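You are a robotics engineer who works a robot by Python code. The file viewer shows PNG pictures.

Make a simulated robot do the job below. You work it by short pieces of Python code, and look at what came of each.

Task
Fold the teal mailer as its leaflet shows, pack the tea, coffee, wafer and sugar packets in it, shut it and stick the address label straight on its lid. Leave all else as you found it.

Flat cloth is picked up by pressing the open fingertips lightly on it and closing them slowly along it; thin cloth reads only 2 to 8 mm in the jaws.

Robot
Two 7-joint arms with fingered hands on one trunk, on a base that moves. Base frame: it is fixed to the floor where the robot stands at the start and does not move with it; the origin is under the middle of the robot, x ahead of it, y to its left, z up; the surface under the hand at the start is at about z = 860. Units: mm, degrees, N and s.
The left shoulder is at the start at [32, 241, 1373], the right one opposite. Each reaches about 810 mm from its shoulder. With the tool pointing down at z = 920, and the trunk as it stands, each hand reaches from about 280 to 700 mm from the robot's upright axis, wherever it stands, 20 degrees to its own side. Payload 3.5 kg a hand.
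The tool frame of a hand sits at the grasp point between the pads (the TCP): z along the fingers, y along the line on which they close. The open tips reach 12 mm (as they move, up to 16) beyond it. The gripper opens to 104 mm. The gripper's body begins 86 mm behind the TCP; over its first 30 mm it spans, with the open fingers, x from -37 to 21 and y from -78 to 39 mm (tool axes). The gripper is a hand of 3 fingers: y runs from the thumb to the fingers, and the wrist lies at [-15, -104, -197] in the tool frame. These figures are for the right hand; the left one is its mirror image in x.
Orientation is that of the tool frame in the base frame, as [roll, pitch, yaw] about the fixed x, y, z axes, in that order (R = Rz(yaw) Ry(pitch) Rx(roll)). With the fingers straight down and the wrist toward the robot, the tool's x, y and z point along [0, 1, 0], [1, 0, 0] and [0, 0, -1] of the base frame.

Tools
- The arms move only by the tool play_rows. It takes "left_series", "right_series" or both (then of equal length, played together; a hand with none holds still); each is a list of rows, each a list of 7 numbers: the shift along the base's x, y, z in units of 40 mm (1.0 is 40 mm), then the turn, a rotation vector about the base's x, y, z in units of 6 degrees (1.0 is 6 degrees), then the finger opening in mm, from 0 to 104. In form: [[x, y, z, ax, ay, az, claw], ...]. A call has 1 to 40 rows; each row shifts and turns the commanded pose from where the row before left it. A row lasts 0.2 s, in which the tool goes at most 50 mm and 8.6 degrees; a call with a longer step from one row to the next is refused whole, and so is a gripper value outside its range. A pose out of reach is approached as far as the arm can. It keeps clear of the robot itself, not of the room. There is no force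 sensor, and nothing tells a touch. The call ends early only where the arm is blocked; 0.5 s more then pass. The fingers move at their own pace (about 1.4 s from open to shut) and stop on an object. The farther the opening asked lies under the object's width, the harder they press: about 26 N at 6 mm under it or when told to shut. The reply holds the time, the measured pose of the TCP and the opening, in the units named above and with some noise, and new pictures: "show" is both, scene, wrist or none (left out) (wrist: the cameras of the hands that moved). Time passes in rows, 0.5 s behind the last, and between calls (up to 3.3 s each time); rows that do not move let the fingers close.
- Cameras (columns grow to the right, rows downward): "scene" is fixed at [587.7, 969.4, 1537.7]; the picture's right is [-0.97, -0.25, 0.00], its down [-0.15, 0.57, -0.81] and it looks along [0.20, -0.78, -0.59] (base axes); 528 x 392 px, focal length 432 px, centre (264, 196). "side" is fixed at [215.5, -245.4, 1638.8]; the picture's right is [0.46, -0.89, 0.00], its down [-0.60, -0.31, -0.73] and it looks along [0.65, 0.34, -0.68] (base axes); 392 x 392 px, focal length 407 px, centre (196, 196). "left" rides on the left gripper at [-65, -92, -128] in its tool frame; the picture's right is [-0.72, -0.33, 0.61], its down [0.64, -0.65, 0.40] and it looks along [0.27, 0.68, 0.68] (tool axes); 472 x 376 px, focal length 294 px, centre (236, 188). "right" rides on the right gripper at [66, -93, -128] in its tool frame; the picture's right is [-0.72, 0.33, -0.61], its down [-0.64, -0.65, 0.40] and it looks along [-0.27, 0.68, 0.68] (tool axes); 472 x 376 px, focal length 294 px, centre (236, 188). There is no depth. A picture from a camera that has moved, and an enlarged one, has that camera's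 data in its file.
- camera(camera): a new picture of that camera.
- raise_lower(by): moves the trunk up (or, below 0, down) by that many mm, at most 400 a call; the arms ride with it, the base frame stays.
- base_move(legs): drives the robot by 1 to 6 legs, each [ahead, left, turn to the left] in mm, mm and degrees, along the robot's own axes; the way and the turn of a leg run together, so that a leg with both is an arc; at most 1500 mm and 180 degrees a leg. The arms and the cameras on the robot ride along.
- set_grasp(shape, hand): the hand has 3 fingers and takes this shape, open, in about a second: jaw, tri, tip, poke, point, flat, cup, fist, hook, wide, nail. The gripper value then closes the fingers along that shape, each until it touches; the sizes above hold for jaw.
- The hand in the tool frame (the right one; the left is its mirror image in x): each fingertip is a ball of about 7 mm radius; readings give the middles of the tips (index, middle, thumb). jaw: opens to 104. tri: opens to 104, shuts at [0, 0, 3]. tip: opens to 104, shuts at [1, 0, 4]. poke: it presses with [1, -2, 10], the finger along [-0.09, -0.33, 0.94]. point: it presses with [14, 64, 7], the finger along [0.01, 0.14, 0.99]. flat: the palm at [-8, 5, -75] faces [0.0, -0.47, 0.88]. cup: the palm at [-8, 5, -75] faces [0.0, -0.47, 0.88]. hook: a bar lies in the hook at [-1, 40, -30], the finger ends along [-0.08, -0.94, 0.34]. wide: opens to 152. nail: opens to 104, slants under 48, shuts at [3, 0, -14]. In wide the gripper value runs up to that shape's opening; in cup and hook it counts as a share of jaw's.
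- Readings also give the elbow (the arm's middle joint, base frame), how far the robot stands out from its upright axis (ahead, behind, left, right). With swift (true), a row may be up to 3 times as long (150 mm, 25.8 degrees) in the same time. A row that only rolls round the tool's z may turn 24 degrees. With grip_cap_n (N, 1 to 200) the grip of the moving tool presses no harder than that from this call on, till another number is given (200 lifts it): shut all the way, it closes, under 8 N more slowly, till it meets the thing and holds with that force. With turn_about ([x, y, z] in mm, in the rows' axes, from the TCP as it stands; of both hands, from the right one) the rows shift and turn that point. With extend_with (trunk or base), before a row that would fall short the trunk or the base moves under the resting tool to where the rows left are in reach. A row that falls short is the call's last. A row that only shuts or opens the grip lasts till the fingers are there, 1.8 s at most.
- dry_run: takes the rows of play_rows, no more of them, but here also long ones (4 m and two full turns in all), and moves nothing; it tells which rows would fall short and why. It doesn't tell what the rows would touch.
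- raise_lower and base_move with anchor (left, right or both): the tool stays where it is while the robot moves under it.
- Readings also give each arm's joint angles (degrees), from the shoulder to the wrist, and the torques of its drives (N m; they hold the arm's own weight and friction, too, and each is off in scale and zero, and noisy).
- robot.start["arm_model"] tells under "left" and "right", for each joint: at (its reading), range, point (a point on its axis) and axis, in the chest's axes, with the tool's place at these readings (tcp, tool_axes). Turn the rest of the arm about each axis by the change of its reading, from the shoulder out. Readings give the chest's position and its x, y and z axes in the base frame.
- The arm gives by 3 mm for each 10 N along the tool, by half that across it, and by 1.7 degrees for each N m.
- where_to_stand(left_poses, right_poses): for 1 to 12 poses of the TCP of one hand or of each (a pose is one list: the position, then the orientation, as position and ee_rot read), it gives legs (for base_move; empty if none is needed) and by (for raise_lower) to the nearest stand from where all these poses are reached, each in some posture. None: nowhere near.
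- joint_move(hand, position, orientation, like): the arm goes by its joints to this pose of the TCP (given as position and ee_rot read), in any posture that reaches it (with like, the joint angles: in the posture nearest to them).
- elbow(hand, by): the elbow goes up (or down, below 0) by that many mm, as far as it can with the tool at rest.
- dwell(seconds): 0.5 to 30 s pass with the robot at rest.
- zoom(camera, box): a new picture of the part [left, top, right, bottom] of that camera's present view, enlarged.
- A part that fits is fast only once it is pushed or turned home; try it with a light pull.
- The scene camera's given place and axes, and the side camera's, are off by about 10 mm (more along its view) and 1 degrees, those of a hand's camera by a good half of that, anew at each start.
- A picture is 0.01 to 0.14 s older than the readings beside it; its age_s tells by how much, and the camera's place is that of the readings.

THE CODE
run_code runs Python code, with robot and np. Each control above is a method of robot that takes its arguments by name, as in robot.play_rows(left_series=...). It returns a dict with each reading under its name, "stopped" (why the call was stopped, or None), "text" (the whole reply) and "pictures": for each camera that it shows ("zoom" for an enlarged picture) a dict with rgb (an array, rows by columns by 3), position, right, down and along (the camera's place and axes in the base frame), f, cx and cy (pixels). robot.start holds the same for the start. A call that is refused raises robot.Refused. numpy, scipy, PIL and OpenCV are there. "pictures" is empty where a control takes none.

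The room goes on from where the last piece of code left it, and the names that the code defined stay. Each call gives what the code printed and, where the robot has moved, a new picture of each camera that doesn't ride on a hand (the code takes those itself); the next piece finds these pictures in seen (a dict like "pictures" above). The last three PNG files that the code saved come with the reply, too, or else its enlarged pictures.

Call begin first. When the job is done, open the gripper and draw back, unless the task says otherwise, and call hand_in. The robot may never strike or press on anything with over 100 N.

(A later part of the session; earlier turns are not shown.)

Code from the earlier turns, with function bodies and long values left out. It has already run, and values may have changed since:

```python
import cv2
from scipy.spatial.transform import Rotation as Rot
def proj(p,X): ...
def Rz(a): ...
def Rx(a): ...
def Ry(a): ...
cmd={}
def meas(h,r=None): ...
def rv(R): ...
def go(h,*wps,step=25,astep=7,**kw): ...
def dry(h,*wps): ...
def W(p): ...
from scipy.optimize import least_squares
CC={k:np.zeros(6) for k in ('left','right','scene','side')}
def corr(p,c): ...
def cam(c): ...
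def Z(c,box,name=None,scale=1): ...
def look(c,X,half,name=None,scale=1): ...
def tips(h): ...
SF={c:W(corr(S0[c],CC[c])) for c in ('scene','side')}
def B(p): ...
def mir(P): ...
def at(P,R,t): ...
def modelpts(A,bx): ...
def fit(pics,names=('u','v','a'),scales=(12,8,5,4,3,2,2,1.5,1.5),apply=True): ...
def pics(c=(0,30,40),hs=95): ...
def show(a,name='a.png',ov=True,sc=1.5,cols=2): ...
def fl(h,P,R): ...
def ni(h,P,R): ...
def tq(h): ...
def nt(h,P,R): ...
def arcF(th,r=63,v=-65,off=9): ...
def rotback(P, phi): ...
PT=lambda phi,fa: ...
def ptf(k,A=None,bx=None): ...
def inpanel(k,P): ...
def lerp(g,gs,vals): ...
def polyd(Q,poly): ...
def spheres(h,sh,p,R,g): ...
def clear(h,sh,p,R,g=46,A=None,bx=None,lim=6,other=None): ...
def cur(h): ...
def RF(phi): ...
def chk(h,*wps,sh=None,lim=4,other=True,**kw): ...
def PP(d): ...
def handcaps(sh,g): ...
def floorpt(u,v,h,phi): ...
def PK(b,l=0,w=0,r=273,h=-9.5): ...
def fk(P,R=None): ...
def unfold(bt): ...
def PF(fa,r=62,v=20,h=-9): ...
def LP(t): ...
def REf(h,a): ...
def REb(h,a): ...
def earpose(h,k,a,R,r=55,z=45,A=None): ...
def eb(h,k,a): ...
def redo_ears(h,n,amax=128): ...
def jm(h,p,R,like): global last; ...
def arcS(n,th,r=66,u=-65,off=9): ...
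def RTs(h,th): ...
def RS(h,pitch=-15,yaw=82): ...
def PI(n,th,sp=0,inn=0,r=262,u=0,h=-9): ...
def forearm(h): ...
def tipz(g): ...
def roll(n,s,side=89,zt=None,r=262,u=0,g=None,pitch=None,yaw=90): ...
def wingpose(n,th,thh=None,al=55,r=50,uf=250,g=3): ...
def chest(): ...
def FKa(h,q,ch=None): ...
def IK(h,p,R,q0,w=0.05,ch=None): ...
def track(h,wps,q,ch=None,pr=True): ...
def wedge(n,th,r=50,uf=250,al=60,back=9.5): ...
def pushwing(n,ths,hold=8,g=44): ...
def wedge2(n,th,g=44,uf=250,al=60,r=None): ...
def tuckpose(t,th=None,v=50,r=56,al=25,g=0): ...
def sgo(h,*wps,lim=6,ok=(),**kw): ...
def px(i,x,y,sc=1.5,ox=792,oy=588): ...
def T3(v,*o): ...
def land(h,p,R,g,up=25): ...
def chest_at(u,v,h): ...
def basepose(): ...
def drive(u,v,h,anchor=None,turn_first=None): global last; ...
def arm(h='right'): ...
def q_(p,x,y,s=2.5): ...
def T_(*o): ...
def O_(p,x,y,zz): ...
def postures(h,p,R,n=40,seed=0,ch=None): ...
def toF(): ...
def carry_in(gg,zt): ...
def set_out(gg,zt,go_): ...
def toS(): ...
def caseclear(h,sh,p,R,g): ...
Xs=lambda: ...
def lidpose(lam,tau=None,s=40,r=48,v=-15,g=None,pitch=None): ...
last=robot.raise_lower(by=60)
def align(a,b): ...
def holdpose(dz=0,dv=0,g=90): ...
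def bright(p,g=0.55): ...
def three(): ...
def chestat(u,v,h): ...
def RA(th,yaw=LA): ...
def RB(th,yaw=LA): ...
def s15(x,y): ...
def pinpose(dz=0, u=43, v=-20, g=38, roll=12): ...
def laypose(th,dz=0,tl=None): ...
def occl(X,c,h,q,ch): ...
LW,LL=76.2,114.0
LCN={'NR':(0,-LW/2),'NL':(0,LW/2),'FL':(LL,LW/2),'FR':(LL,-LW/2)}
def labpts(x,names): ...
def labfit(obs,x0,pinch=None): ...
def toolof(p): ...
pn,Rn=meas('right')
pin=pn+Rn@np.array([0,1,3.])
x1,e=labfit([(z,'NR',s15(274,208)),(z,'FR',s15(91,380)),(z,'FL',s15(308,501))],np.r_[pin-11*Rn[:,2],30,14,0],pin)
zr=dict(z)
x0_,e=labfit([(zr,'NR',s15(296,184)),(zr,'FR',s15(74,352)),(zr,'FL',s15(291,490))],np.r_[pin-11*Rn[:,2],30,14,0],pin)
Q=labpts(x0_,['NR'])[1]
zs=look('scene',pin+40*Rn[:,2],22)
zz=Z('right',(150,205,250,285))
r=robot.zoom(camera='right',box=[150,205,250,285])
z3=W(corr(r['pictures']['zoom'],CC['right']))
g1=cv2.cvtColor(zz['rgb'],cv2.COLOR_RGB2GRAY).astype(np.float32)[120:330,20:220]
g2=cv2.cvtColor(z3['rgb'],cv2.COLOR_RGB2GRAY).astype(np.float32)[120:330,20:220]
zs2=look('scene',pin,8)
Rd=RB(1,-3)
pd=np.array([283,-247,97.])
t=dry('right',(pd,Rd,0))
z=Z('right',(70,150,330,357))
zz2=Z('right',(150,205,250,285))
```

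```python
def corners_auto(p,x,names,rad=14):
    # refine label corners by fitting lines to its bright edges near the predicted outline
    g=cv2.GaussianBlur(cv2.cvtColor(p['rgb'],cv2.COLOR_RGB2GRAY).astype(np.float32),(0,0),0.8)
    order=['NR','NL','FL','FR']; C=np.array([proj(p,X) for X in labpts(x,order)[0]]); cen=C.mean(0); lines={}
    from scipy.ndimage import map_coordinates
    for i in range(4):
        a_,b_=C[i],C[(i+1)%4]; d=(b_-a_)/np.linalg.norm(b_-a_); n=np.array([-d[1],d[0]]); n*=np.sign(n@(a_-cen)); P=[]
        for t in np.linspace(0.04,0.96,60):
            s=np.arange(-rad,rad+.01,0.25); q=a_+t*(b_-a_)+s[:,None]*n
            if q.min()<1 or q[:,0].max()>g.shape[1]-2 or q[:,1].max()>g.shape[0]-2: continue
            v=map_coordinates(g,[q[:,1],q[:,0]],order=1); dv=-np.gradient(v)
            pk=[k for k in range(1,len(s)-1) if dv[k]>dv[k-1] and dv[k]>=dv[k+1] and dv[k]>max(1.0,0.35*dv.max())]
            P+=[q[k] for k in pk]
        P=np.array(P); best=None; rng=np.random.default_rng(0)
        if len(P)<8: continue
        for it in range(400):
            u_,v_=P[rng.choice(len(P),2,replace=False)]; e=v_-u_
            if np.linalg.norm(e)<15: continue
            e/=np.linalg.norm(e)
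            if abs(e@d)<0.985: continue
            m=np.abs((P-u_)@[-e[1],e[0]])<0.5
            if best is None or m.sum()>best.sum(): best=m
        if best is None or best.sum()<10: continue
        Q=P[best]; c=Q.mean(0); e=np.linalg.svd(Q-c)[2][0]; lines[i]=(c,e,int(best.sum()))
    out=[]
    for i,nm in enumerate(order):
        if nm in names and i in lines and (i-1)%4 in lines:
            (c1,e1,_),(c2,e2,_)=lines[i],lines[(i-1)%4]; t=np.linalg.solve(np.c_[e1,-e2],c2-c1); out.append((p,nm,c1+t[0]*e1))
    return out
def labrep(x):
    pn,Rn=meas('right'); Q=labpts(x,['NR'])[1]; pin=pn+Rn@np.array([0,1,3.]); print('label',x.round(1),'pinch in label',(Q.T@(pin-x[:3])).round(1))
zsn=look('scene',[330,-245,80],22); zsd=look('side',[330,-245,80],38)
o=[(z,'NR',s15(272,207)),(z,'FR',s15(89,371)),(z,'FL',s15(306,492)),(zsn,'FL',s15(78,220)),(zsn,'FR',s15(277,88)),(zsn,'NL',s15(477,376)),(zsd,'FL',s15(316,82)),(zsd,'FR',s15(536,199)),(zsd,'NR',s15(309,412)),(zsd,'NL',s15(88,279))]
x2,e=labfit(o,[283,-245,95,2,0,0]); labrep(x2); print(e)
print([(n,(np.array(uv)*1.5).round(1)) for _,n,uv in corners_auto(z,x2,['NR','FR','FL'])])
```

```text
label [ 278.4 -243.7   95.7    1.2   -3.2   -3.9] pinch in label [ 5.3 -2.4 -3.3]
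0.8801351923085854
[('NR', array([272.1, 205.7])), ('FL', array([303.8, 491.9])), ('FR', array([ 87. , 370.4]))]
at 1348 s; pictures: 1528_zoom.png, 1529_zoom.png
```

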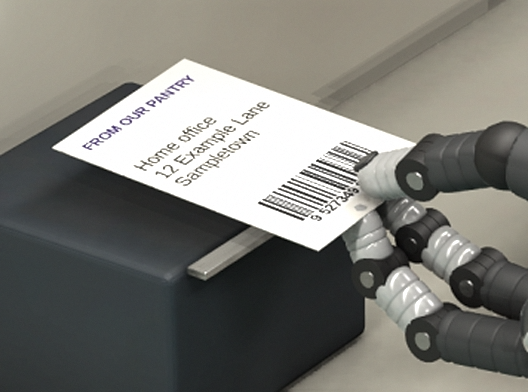

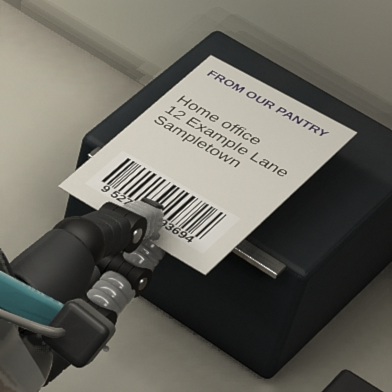

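```python
def movelab(x,xt):
    # commanded pose that takes label pose x to xt
    Q=labpts(x,['NR'])[1]; Qt=labpts(xt,['NR'])[1]; D=Qt@Q.T; p,R,g=cmd['right']
    return (xt[:3]+D@(p-x[:3]),D@R,0)
xt=np.array([284,-244,79.5,1.6,0,0.]); wl=movelab(x2,xt); wl=(wl[0]+[-1,0,-1.5],wl[1],0); print(wl[0])
go('right',wl+(4,))
def labnow(x,fixed=True):
    z=Z('right',(70,150,330,357)); o=corners_auto(z,x,['NR','FR','FL']); print([(n,(np.array(uv)*1.5).round(1).tolist()) for _,n,uv in o]); P=[z]
    if fixed:
        c=labpts(x,['NR','FL'])[0].mean(0)
        for cn,hf in (('scene',22*1100/np.linalg.norm(c-SF['scene']['position'])*1.15),('side',40*900/np.linalg.norm(c-SF['side']['position'])*1.1)):
            q=look(cn,c,hf); P.append(q); o+=corners_auto(q,x,['NR','FR','FL','NL'])
    xn,e=labfit(o,x); labrep(xn); print('n',len(o),'err',round(e,2)); return xn,P
x3,P=labnow(xt); robot.dwell(seconds=5); x4,P=labnow(x3); show(P,'a.png',ov=False)
```

```text
[ 287.7 -247.3   78.8]
right p [ 288.5 -246.7   77.3] err [ 0.7  0.6 -1.5] rerr [ 0.  -0.3  0.2] gap 1.6 J [  45.   52.  -57.   73.   18.  -46. -104.]
[('NR', [272.1, 206.0]), ('FL', [304.8, 491.7]), ('FR', [87.2, 369.6])]
label [ 284.8 -245.4   79.1    1.2   -0.3   -0.3] pinch in label [ 6.5 -1.5 -3.1]
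n 11 err 0.84
[('NR', [275.4, 200.2]), ('FL', [298.1, 497.1]), ('FR', [83.7, 367.2])]
label [ 284.5 -245.6   79.1    0.6   -0.9    1.4] pinch in label [ 6.8 -1.3 -3.1]
n 11 err 0.89
at 1354 s; pictures: scene, side, a.png
```

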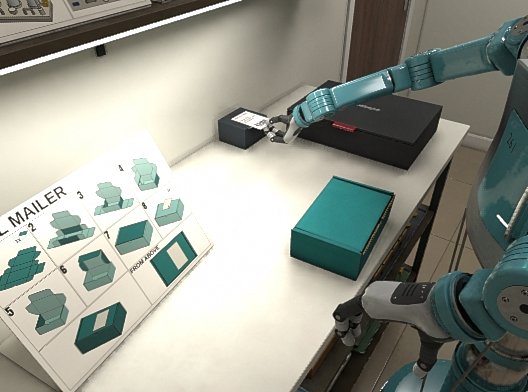

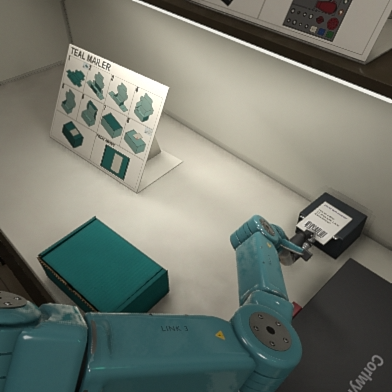

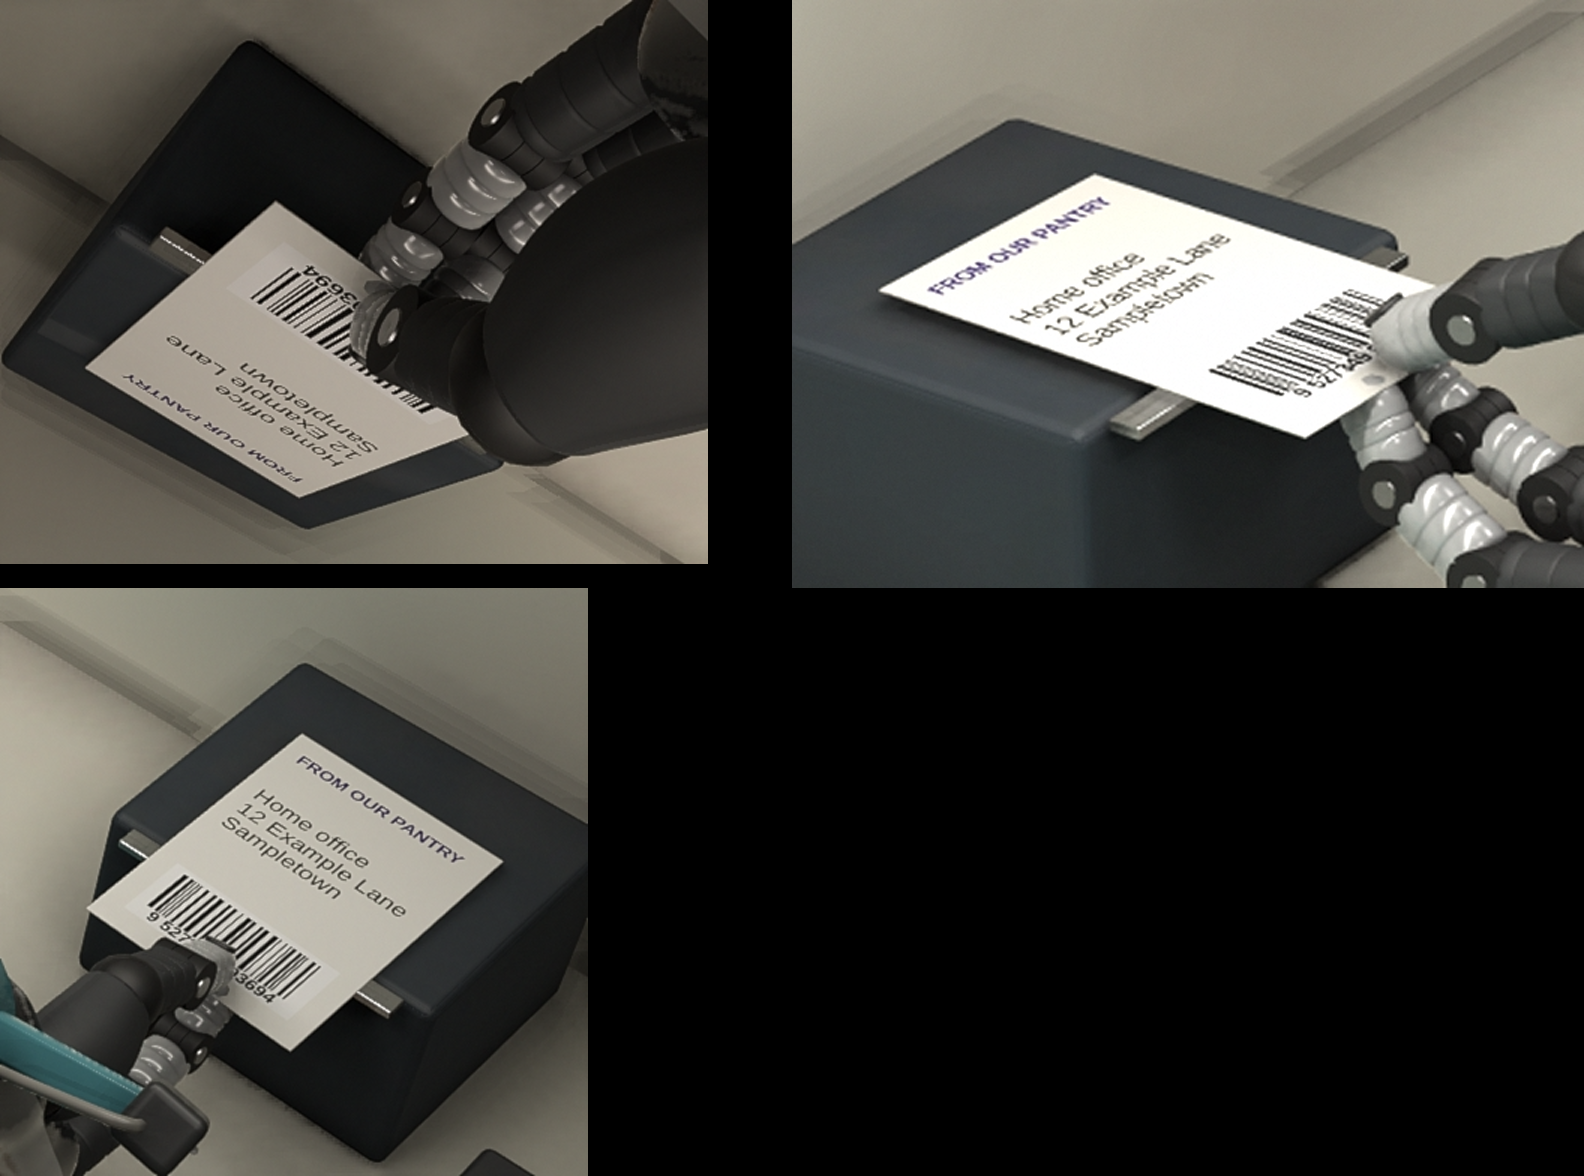

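```python
p,R,_=movelab(x4,np.array([284.5,-245.6,77.0,0.6,0,0.]))
go('right',(p,R,0,2),(p,R,12,5),(p,R,12,2))
x5,P=labnow(np.array([284.5,-245.6,77.0,0.6,0,0.])); show(P,'a.png',ov=False); print(tips('right').round(1))
```

```text
right p [ 288.3 -247.1   76.9] err [0.6 0.2 0.2] rerr [ 0.2 -0.3  0.5] gap 11.5 J [  46.   52.  -58.   73.   19.  -48. -106.]
[('NR', [275.0, 199.2]), ('FL', [303.4, 495.7]), ('FR', [88.3, 369.4])]
label [ 284.6 -245.9   78.     1.4   -0.5   -0.2] pinch in label [ 6.6 -1.5 -2.4]
n 11 err 1.13
[[ 291.3 -252.2   63.2]
 [ 291.6 -236.2   64.2]
 [ 291.8 -248.6   90.9]]
at 1357 s; pictures: scene, side, a.png
```

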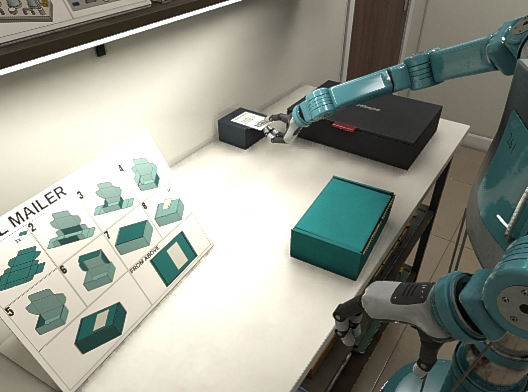

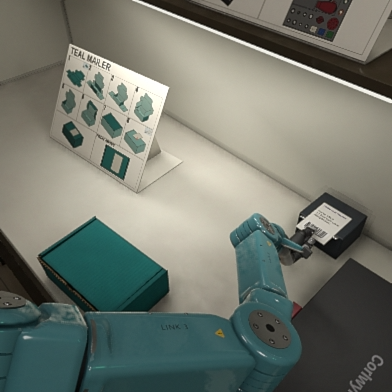

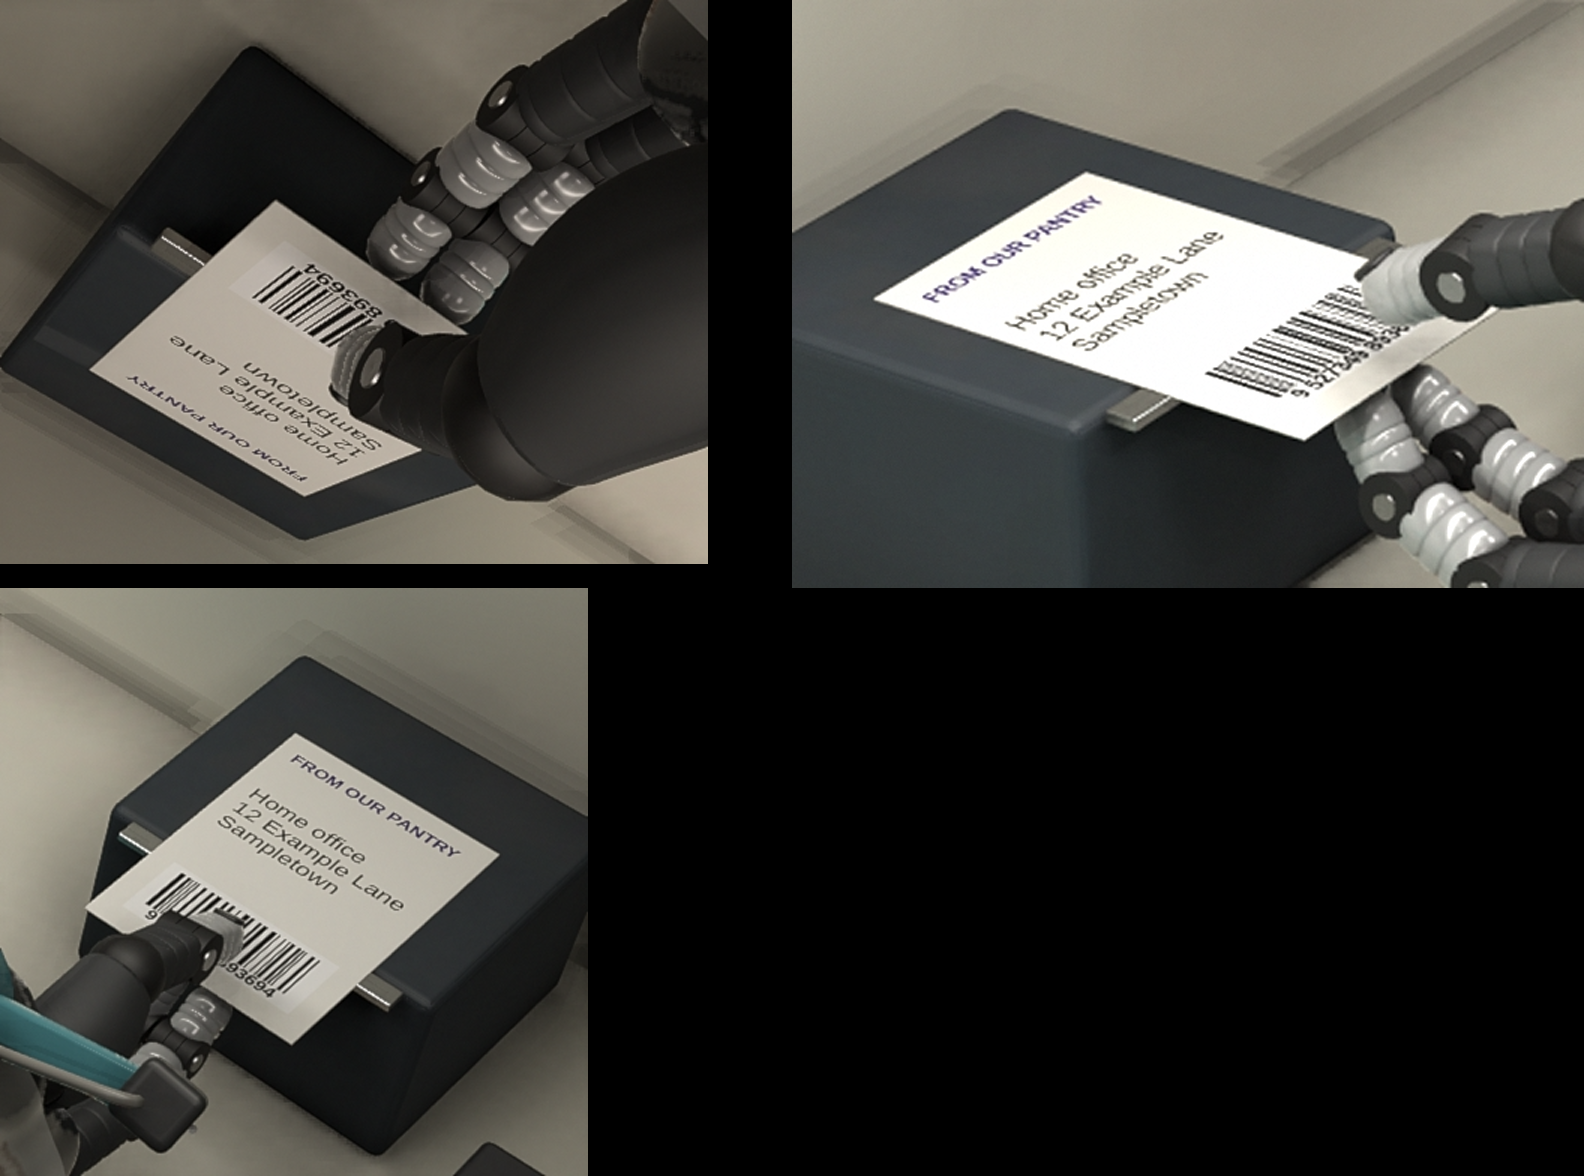

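```python
Rg2=Rz(1.4)@Rx(1.5)@RB(4,0); pg3=at(np.array([284.6+18,-245.5,77.3]),Rg2,[-1,-0.5,3])
print(pg3,cmd['right'][0])
go('right',(pg3,Rg2,12,4),(pg3,Rg2,12,2),(pg3,Rg2,0,5),(pg3,Rg2,0,5),grip_cap_n=4)
x6,P=labnow(x5); print(last['right_fingertips'])
go('right',(pg3+[0,0,8],Rg2,0,4)); x7,P=labnow(x6+[0,0,8,0,0,0]); show(P,'a.png',ov=False)
```

```text
[ 299.6 -246.6   77. ] [ 287.7 -247.3   76.7]
right p [ 299.4 -248.    78.7] err [-0.2 -1.5  1.7] rerr [0.2 0.  0.3] gap 0.0 J [  47.   52.  -59.   70.   20.  -42. -110.]
[('NR', [300.3, 182.4]), ('FL', [314.5, 499.5]), ('FR', [95.7, 362.5])]
label [ 285.2 -246.6   78.5    5.    -1.3    0.4] pinch in label [17.  -2.8 -1.4]
n 11 err 0.46
[[7.1, 5.1, 4.0], [-10.8, 6.2, 3.1], [-0.2, -6.1, 2.8]]
right p [ 301.2 -247.2   86. ] err [ 1.6 -0.7  1. ] rerr [0.2 0.  0.4] gap 0.0 J [  47.   53.  -59.   71.   21.  -43. -111.]
[('NR', [300.5, 182.2]), ('FL', [314.5, 499.2]), ('FR', [95.9, 362.3])]
label [ 287.3 -246.4   87.2    5.    -1.3    0.1] pinch in label [16.6 -2.1 -2.8]
n 11 err 0.8
at 1362 s; pictures: scene, side, a.png
```

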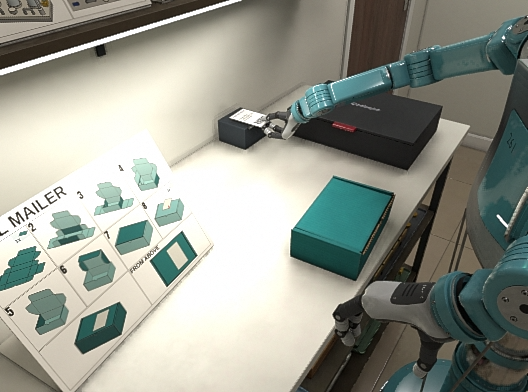

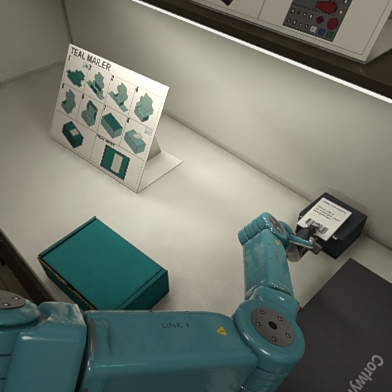

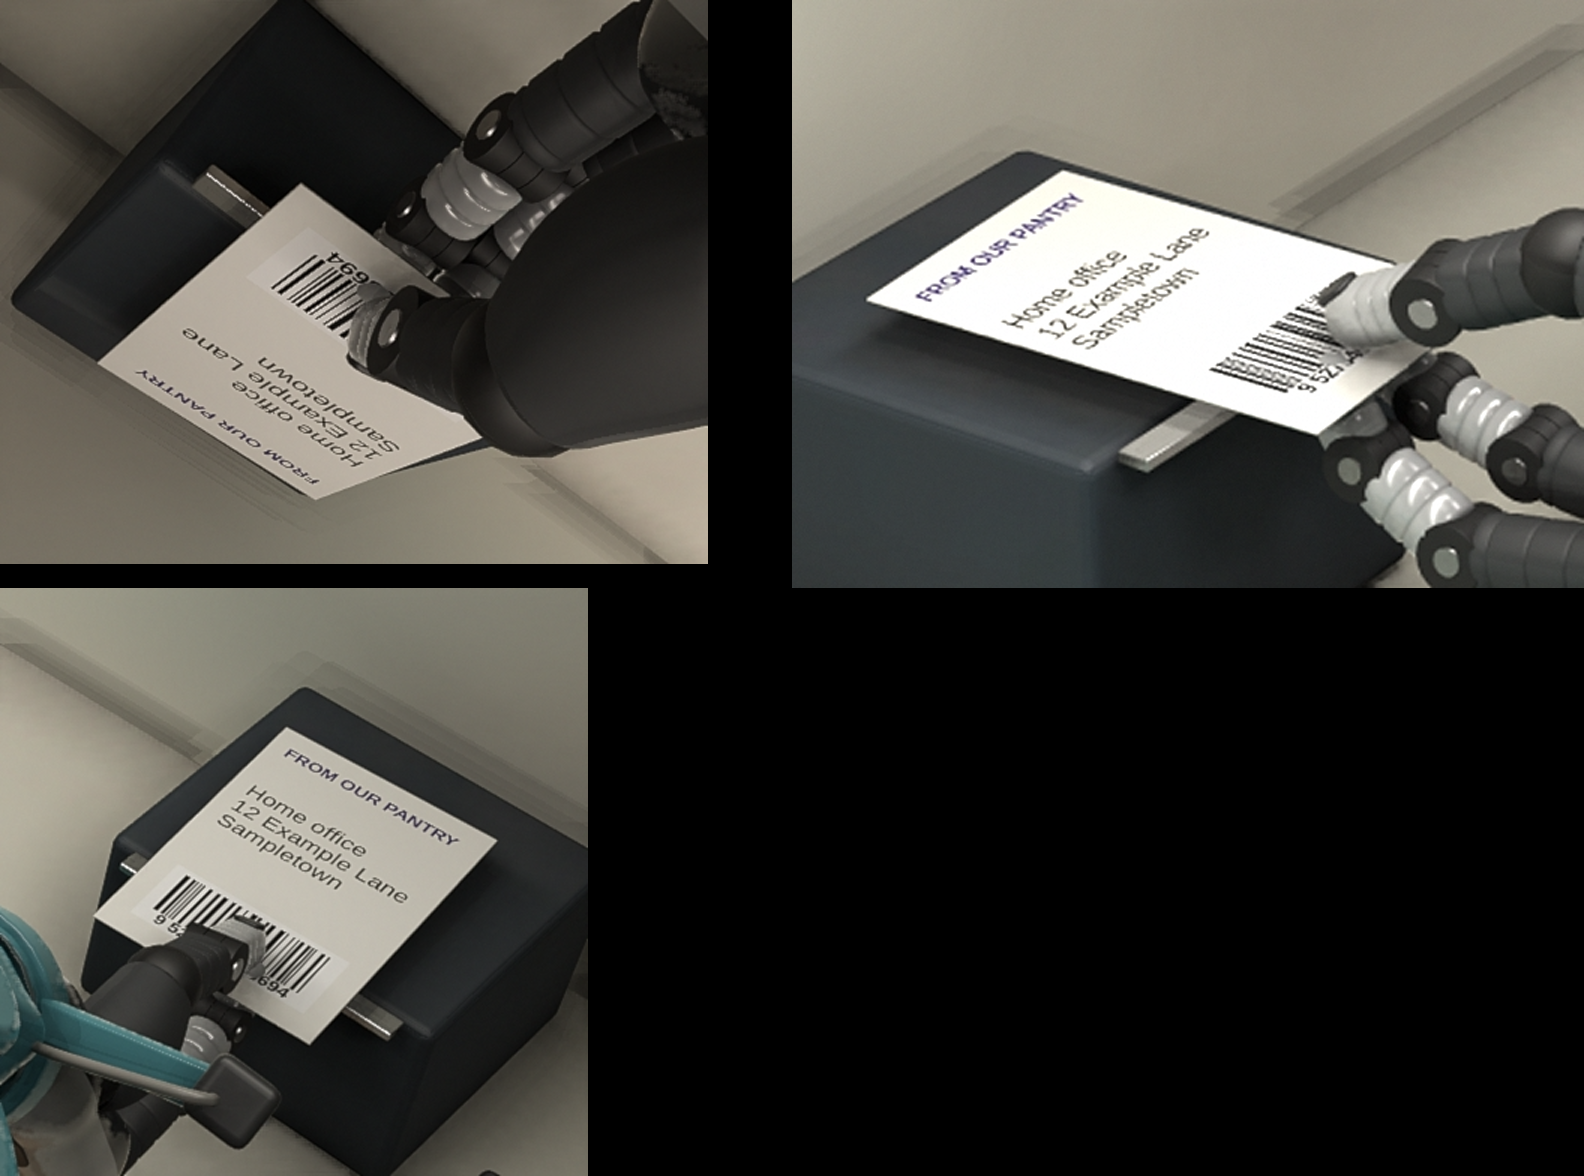

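```python
xt=np.array([300,-246,87+114*np.sin(np.radians(22)),5,22,0.]); wl=movelab(x7,xt); print(dry('right',wl))
go('right',wl,step=10,astep=4); x8,P=labnow(xt); robot.dwell(seconds=6); x9,P=labnow(x8); show(P,'a.png',ov=False)
```

```text
every row is in reach
right fingertips at the last pose, as now bent (base frame): [[899.0, -211.0, 977.0], [905.0, -194.0, 976.0], [905.0, -206.0, 987.0]]
right p [ 311.7 -246.8  124.1] err [ 1.3 -0.5  1.3] rerr [0.2 0.2 0.4] gap 0.0 J [  65.   48.  -59.   55.   55.  -65. -145.]
[('NR', [305.6, 180.3]), ('FL', [305.9, 495.1]), ('FR', [89.6, 353.9])]
label [ 299.6 -245.5  129.2    3.5   22.    -0.4] pinch in label [15.9 -2.1 -1.6]
n 11 err 1.01
[('NR', [310.2, 178.6]), ('FL', [296.3, 494.9]), ('FR', [83.0, 348.6])]
label [ 299.8 -244.9  129.6    1.9   21.7   -0.3] pinch in label [15.9 -2.3 -2. ]
n 11 err 1.03
at 1370 s; pictures: scene, side, a.png
```

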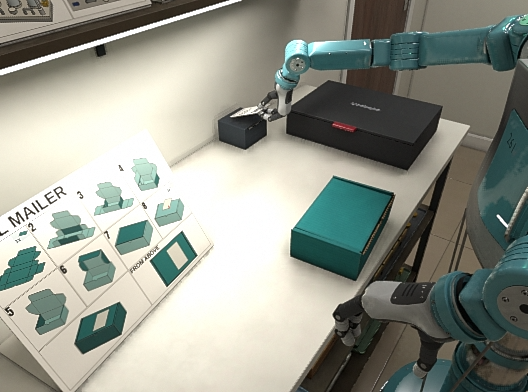

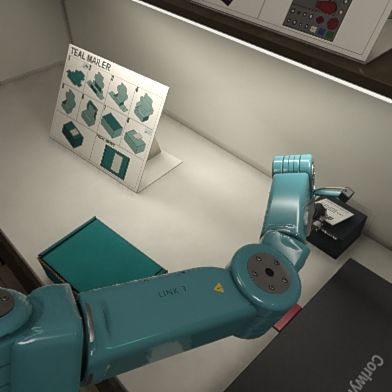

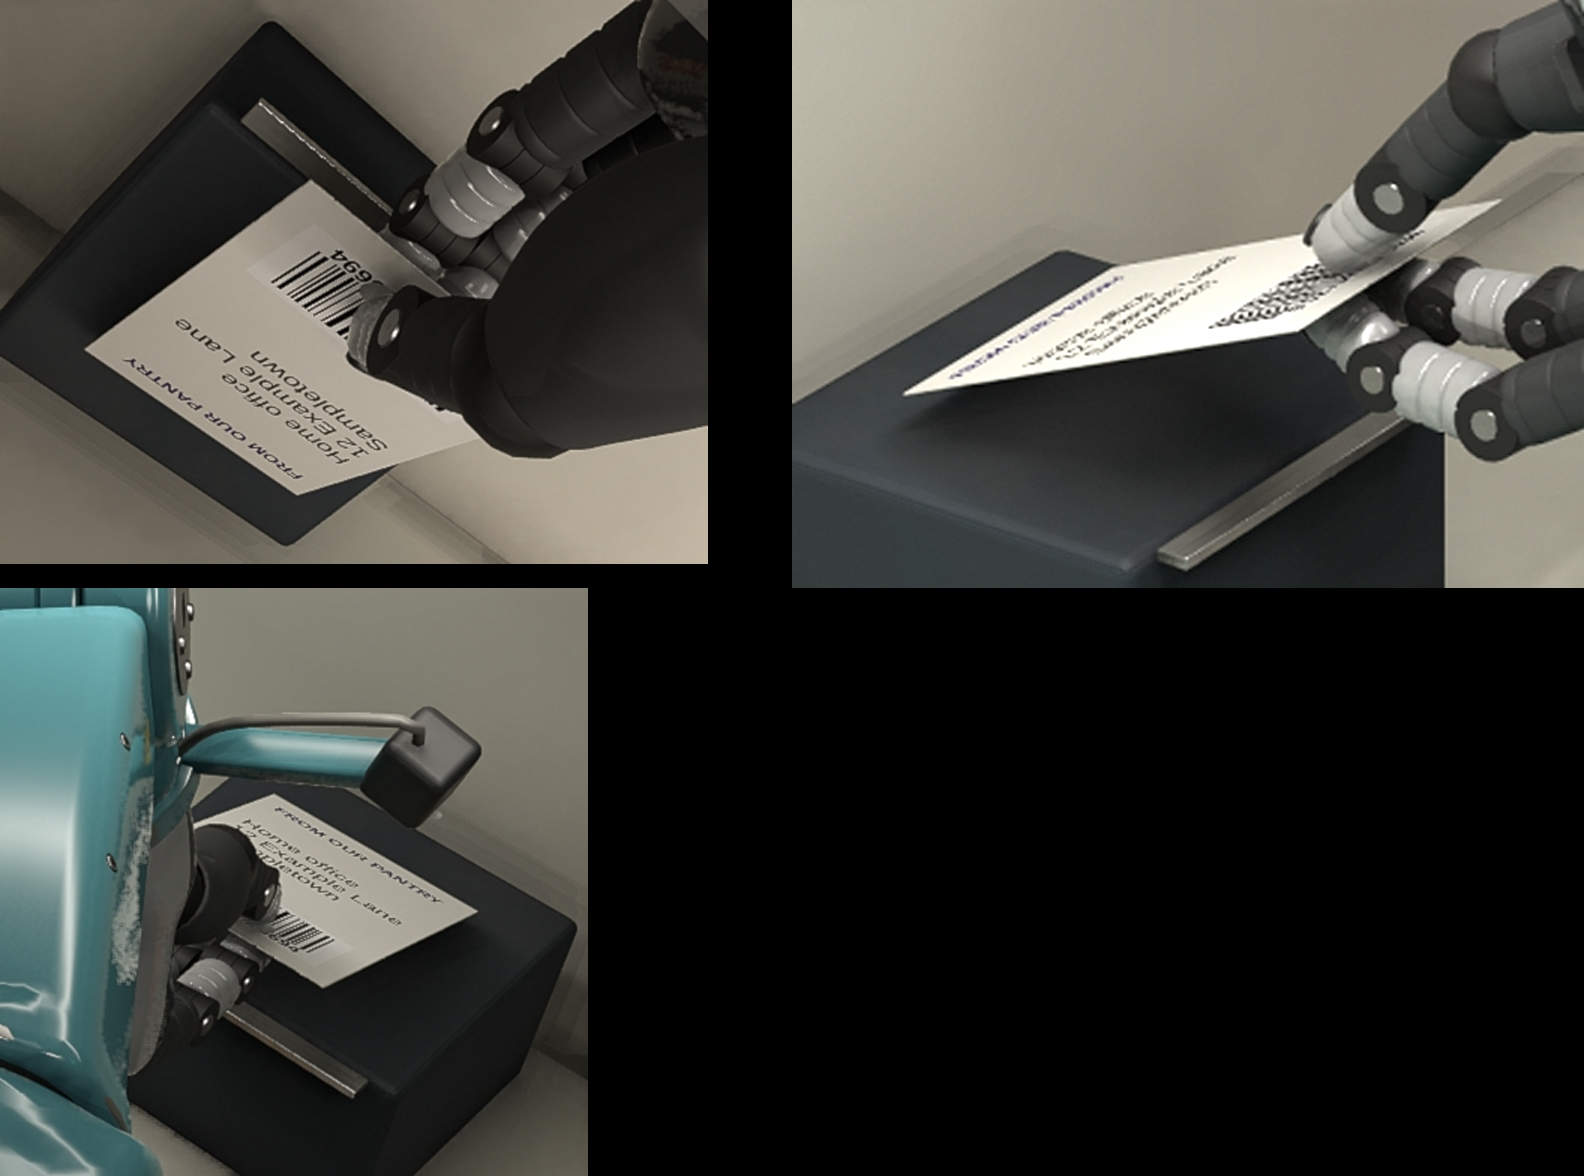

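```python
def rel(x):
    p,R,_=cmd['right']; Q=labpts(x,['NR'])[1]; return R.T@(x[:3]-p),R.T@Q
def pred(rl):
    p,R,_=cmd['right']; Q=R@rl[1]; e=Rot.from_matrix(Q).as_euler('ZYX',degrees=True); return np.r_[p+R@rl[0],e]
rl=rel(x9)
w=[(np.array([230,-235,160.]),RB(18,5),0),(np.array([100,-70,200.]),RB(12,30),0)]
t=dry('right',*w); print(t); assert t.startswith('every')
go('right',*w,step=24,astep=4)
x10,P=labnow(pred(rl)); rl=rel(x10); show(P,'a.png',ov=False)
```

```text
every row is in reach
right fingertips at the last pose, as now bent (base frame): [[774.0, 32.0, 1054.0], [771.0, 49.0, 1054.0], [774.0, 38.0, 1065.0]]
right p [100.6 -71.6 202. ] err [ 0.6 -1.6  2. ] rerr [0.3 0.1 0.5] gap 0.0 J [  57.   59.  -63.  123.   36.  -73. -118.]
[('NR', [309.5, 180.9]), ('FL', [294.9, 494.1]), ('FR', [83.1, 347.9])]
label [ 88.  -73.8 204.5  30.6   6.6  -0. ] pinch in label [15.  -4.5 -2.4]
n 11 err 0.92
at 1373 s; pictures: scene, side, a.png
```

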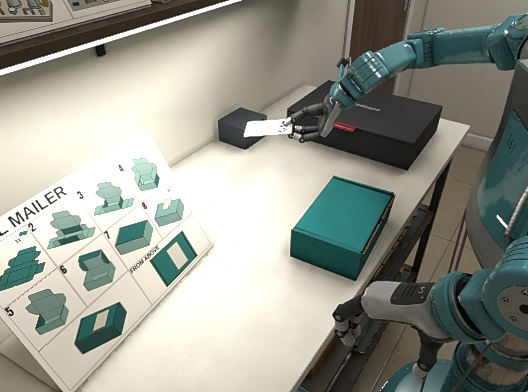

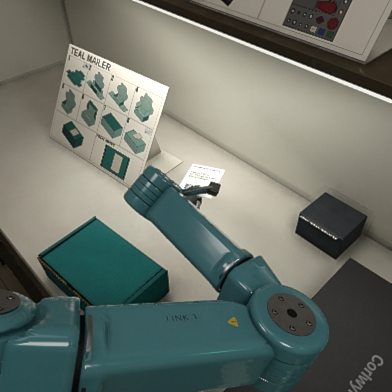

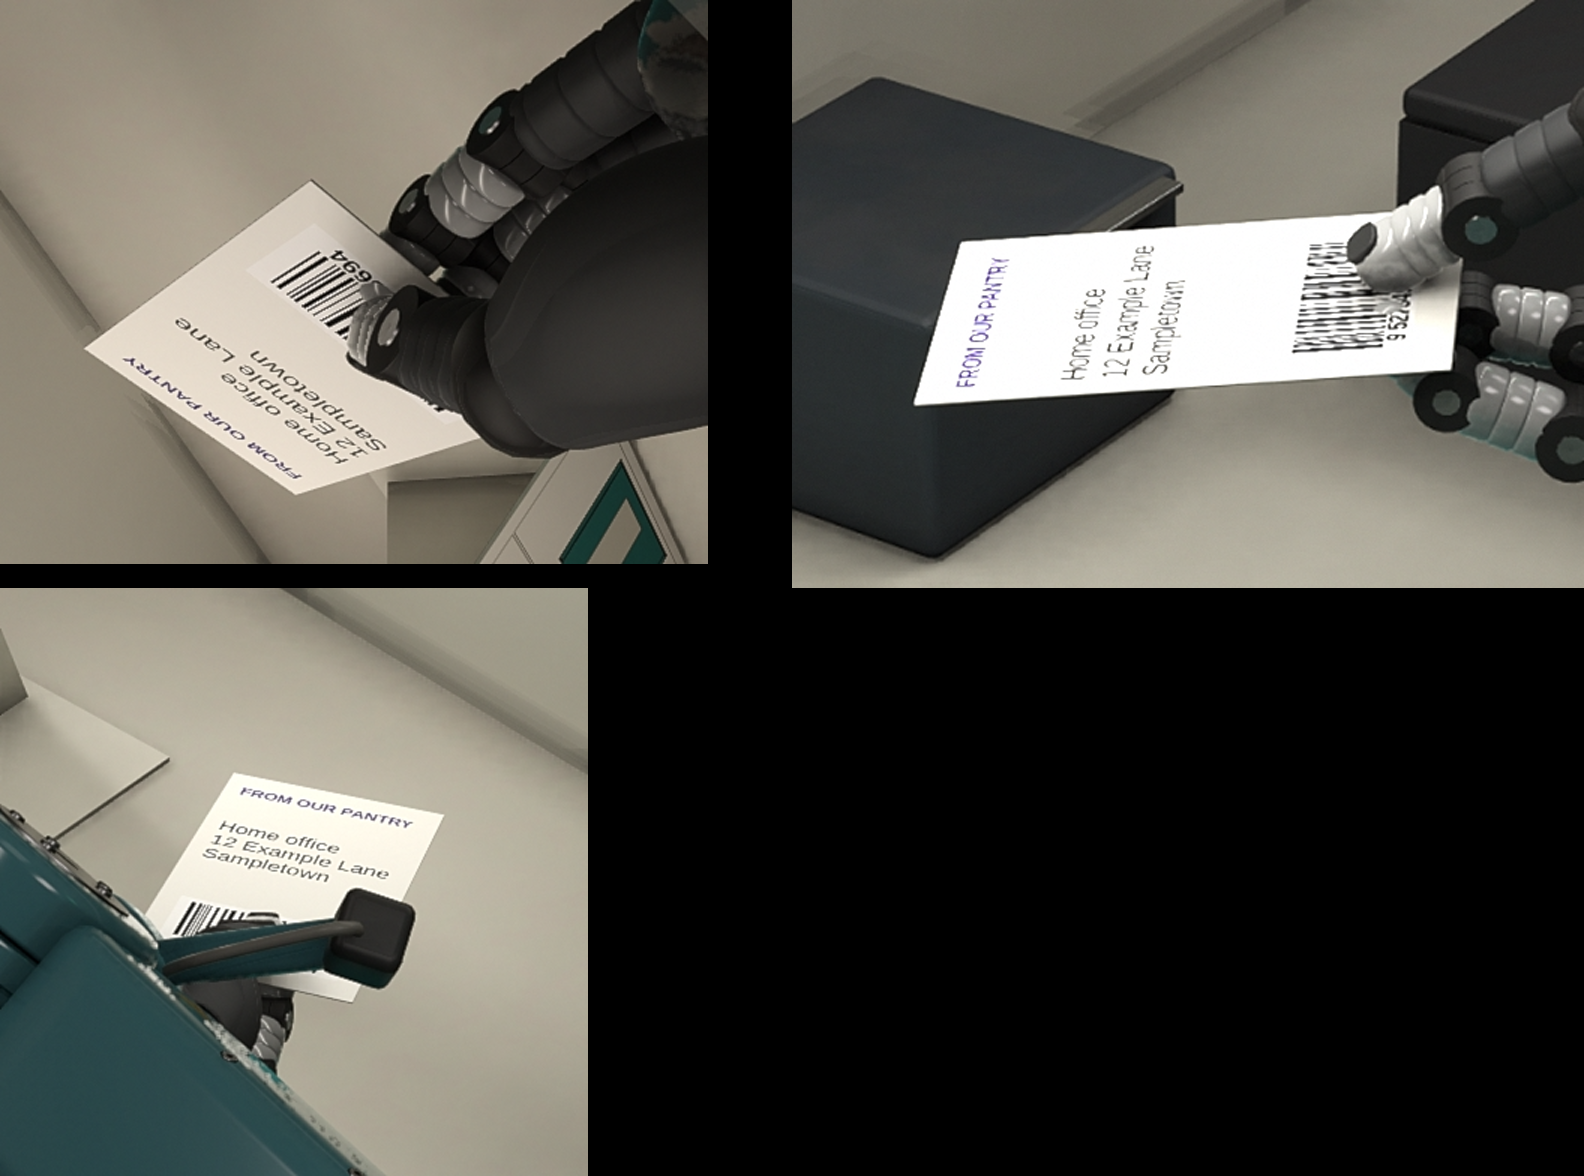

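```python
drive(-620,35,-4)
x11,P=labnow(pred(rl)); rl=rel(x11)
v_=[look('scene',B([0,0,50]),70),look('side',B([0,0,50]),85),cam('left'),cam('right')]
show(v_,'a.png',ov=True); show(P,'b.png',ov=False)
```

```text
base [-620.7   39.2   -4.1] stopped None L [-216.9  350.3  219.8] R [-106.8 -279.4  203. ]
[('NR', [306.9, 183.6]), ('FL', [296.4, 490.0]), ('FR', [85.4, 345.7])]
label [-121.1 -276.6  211.4   -3.7    8.8    0.2] pinch in label [18.6 -2.  -7.3]
n 8 err 2.1
at 1376 s; pictures: scene, side, a.png, b.png
```

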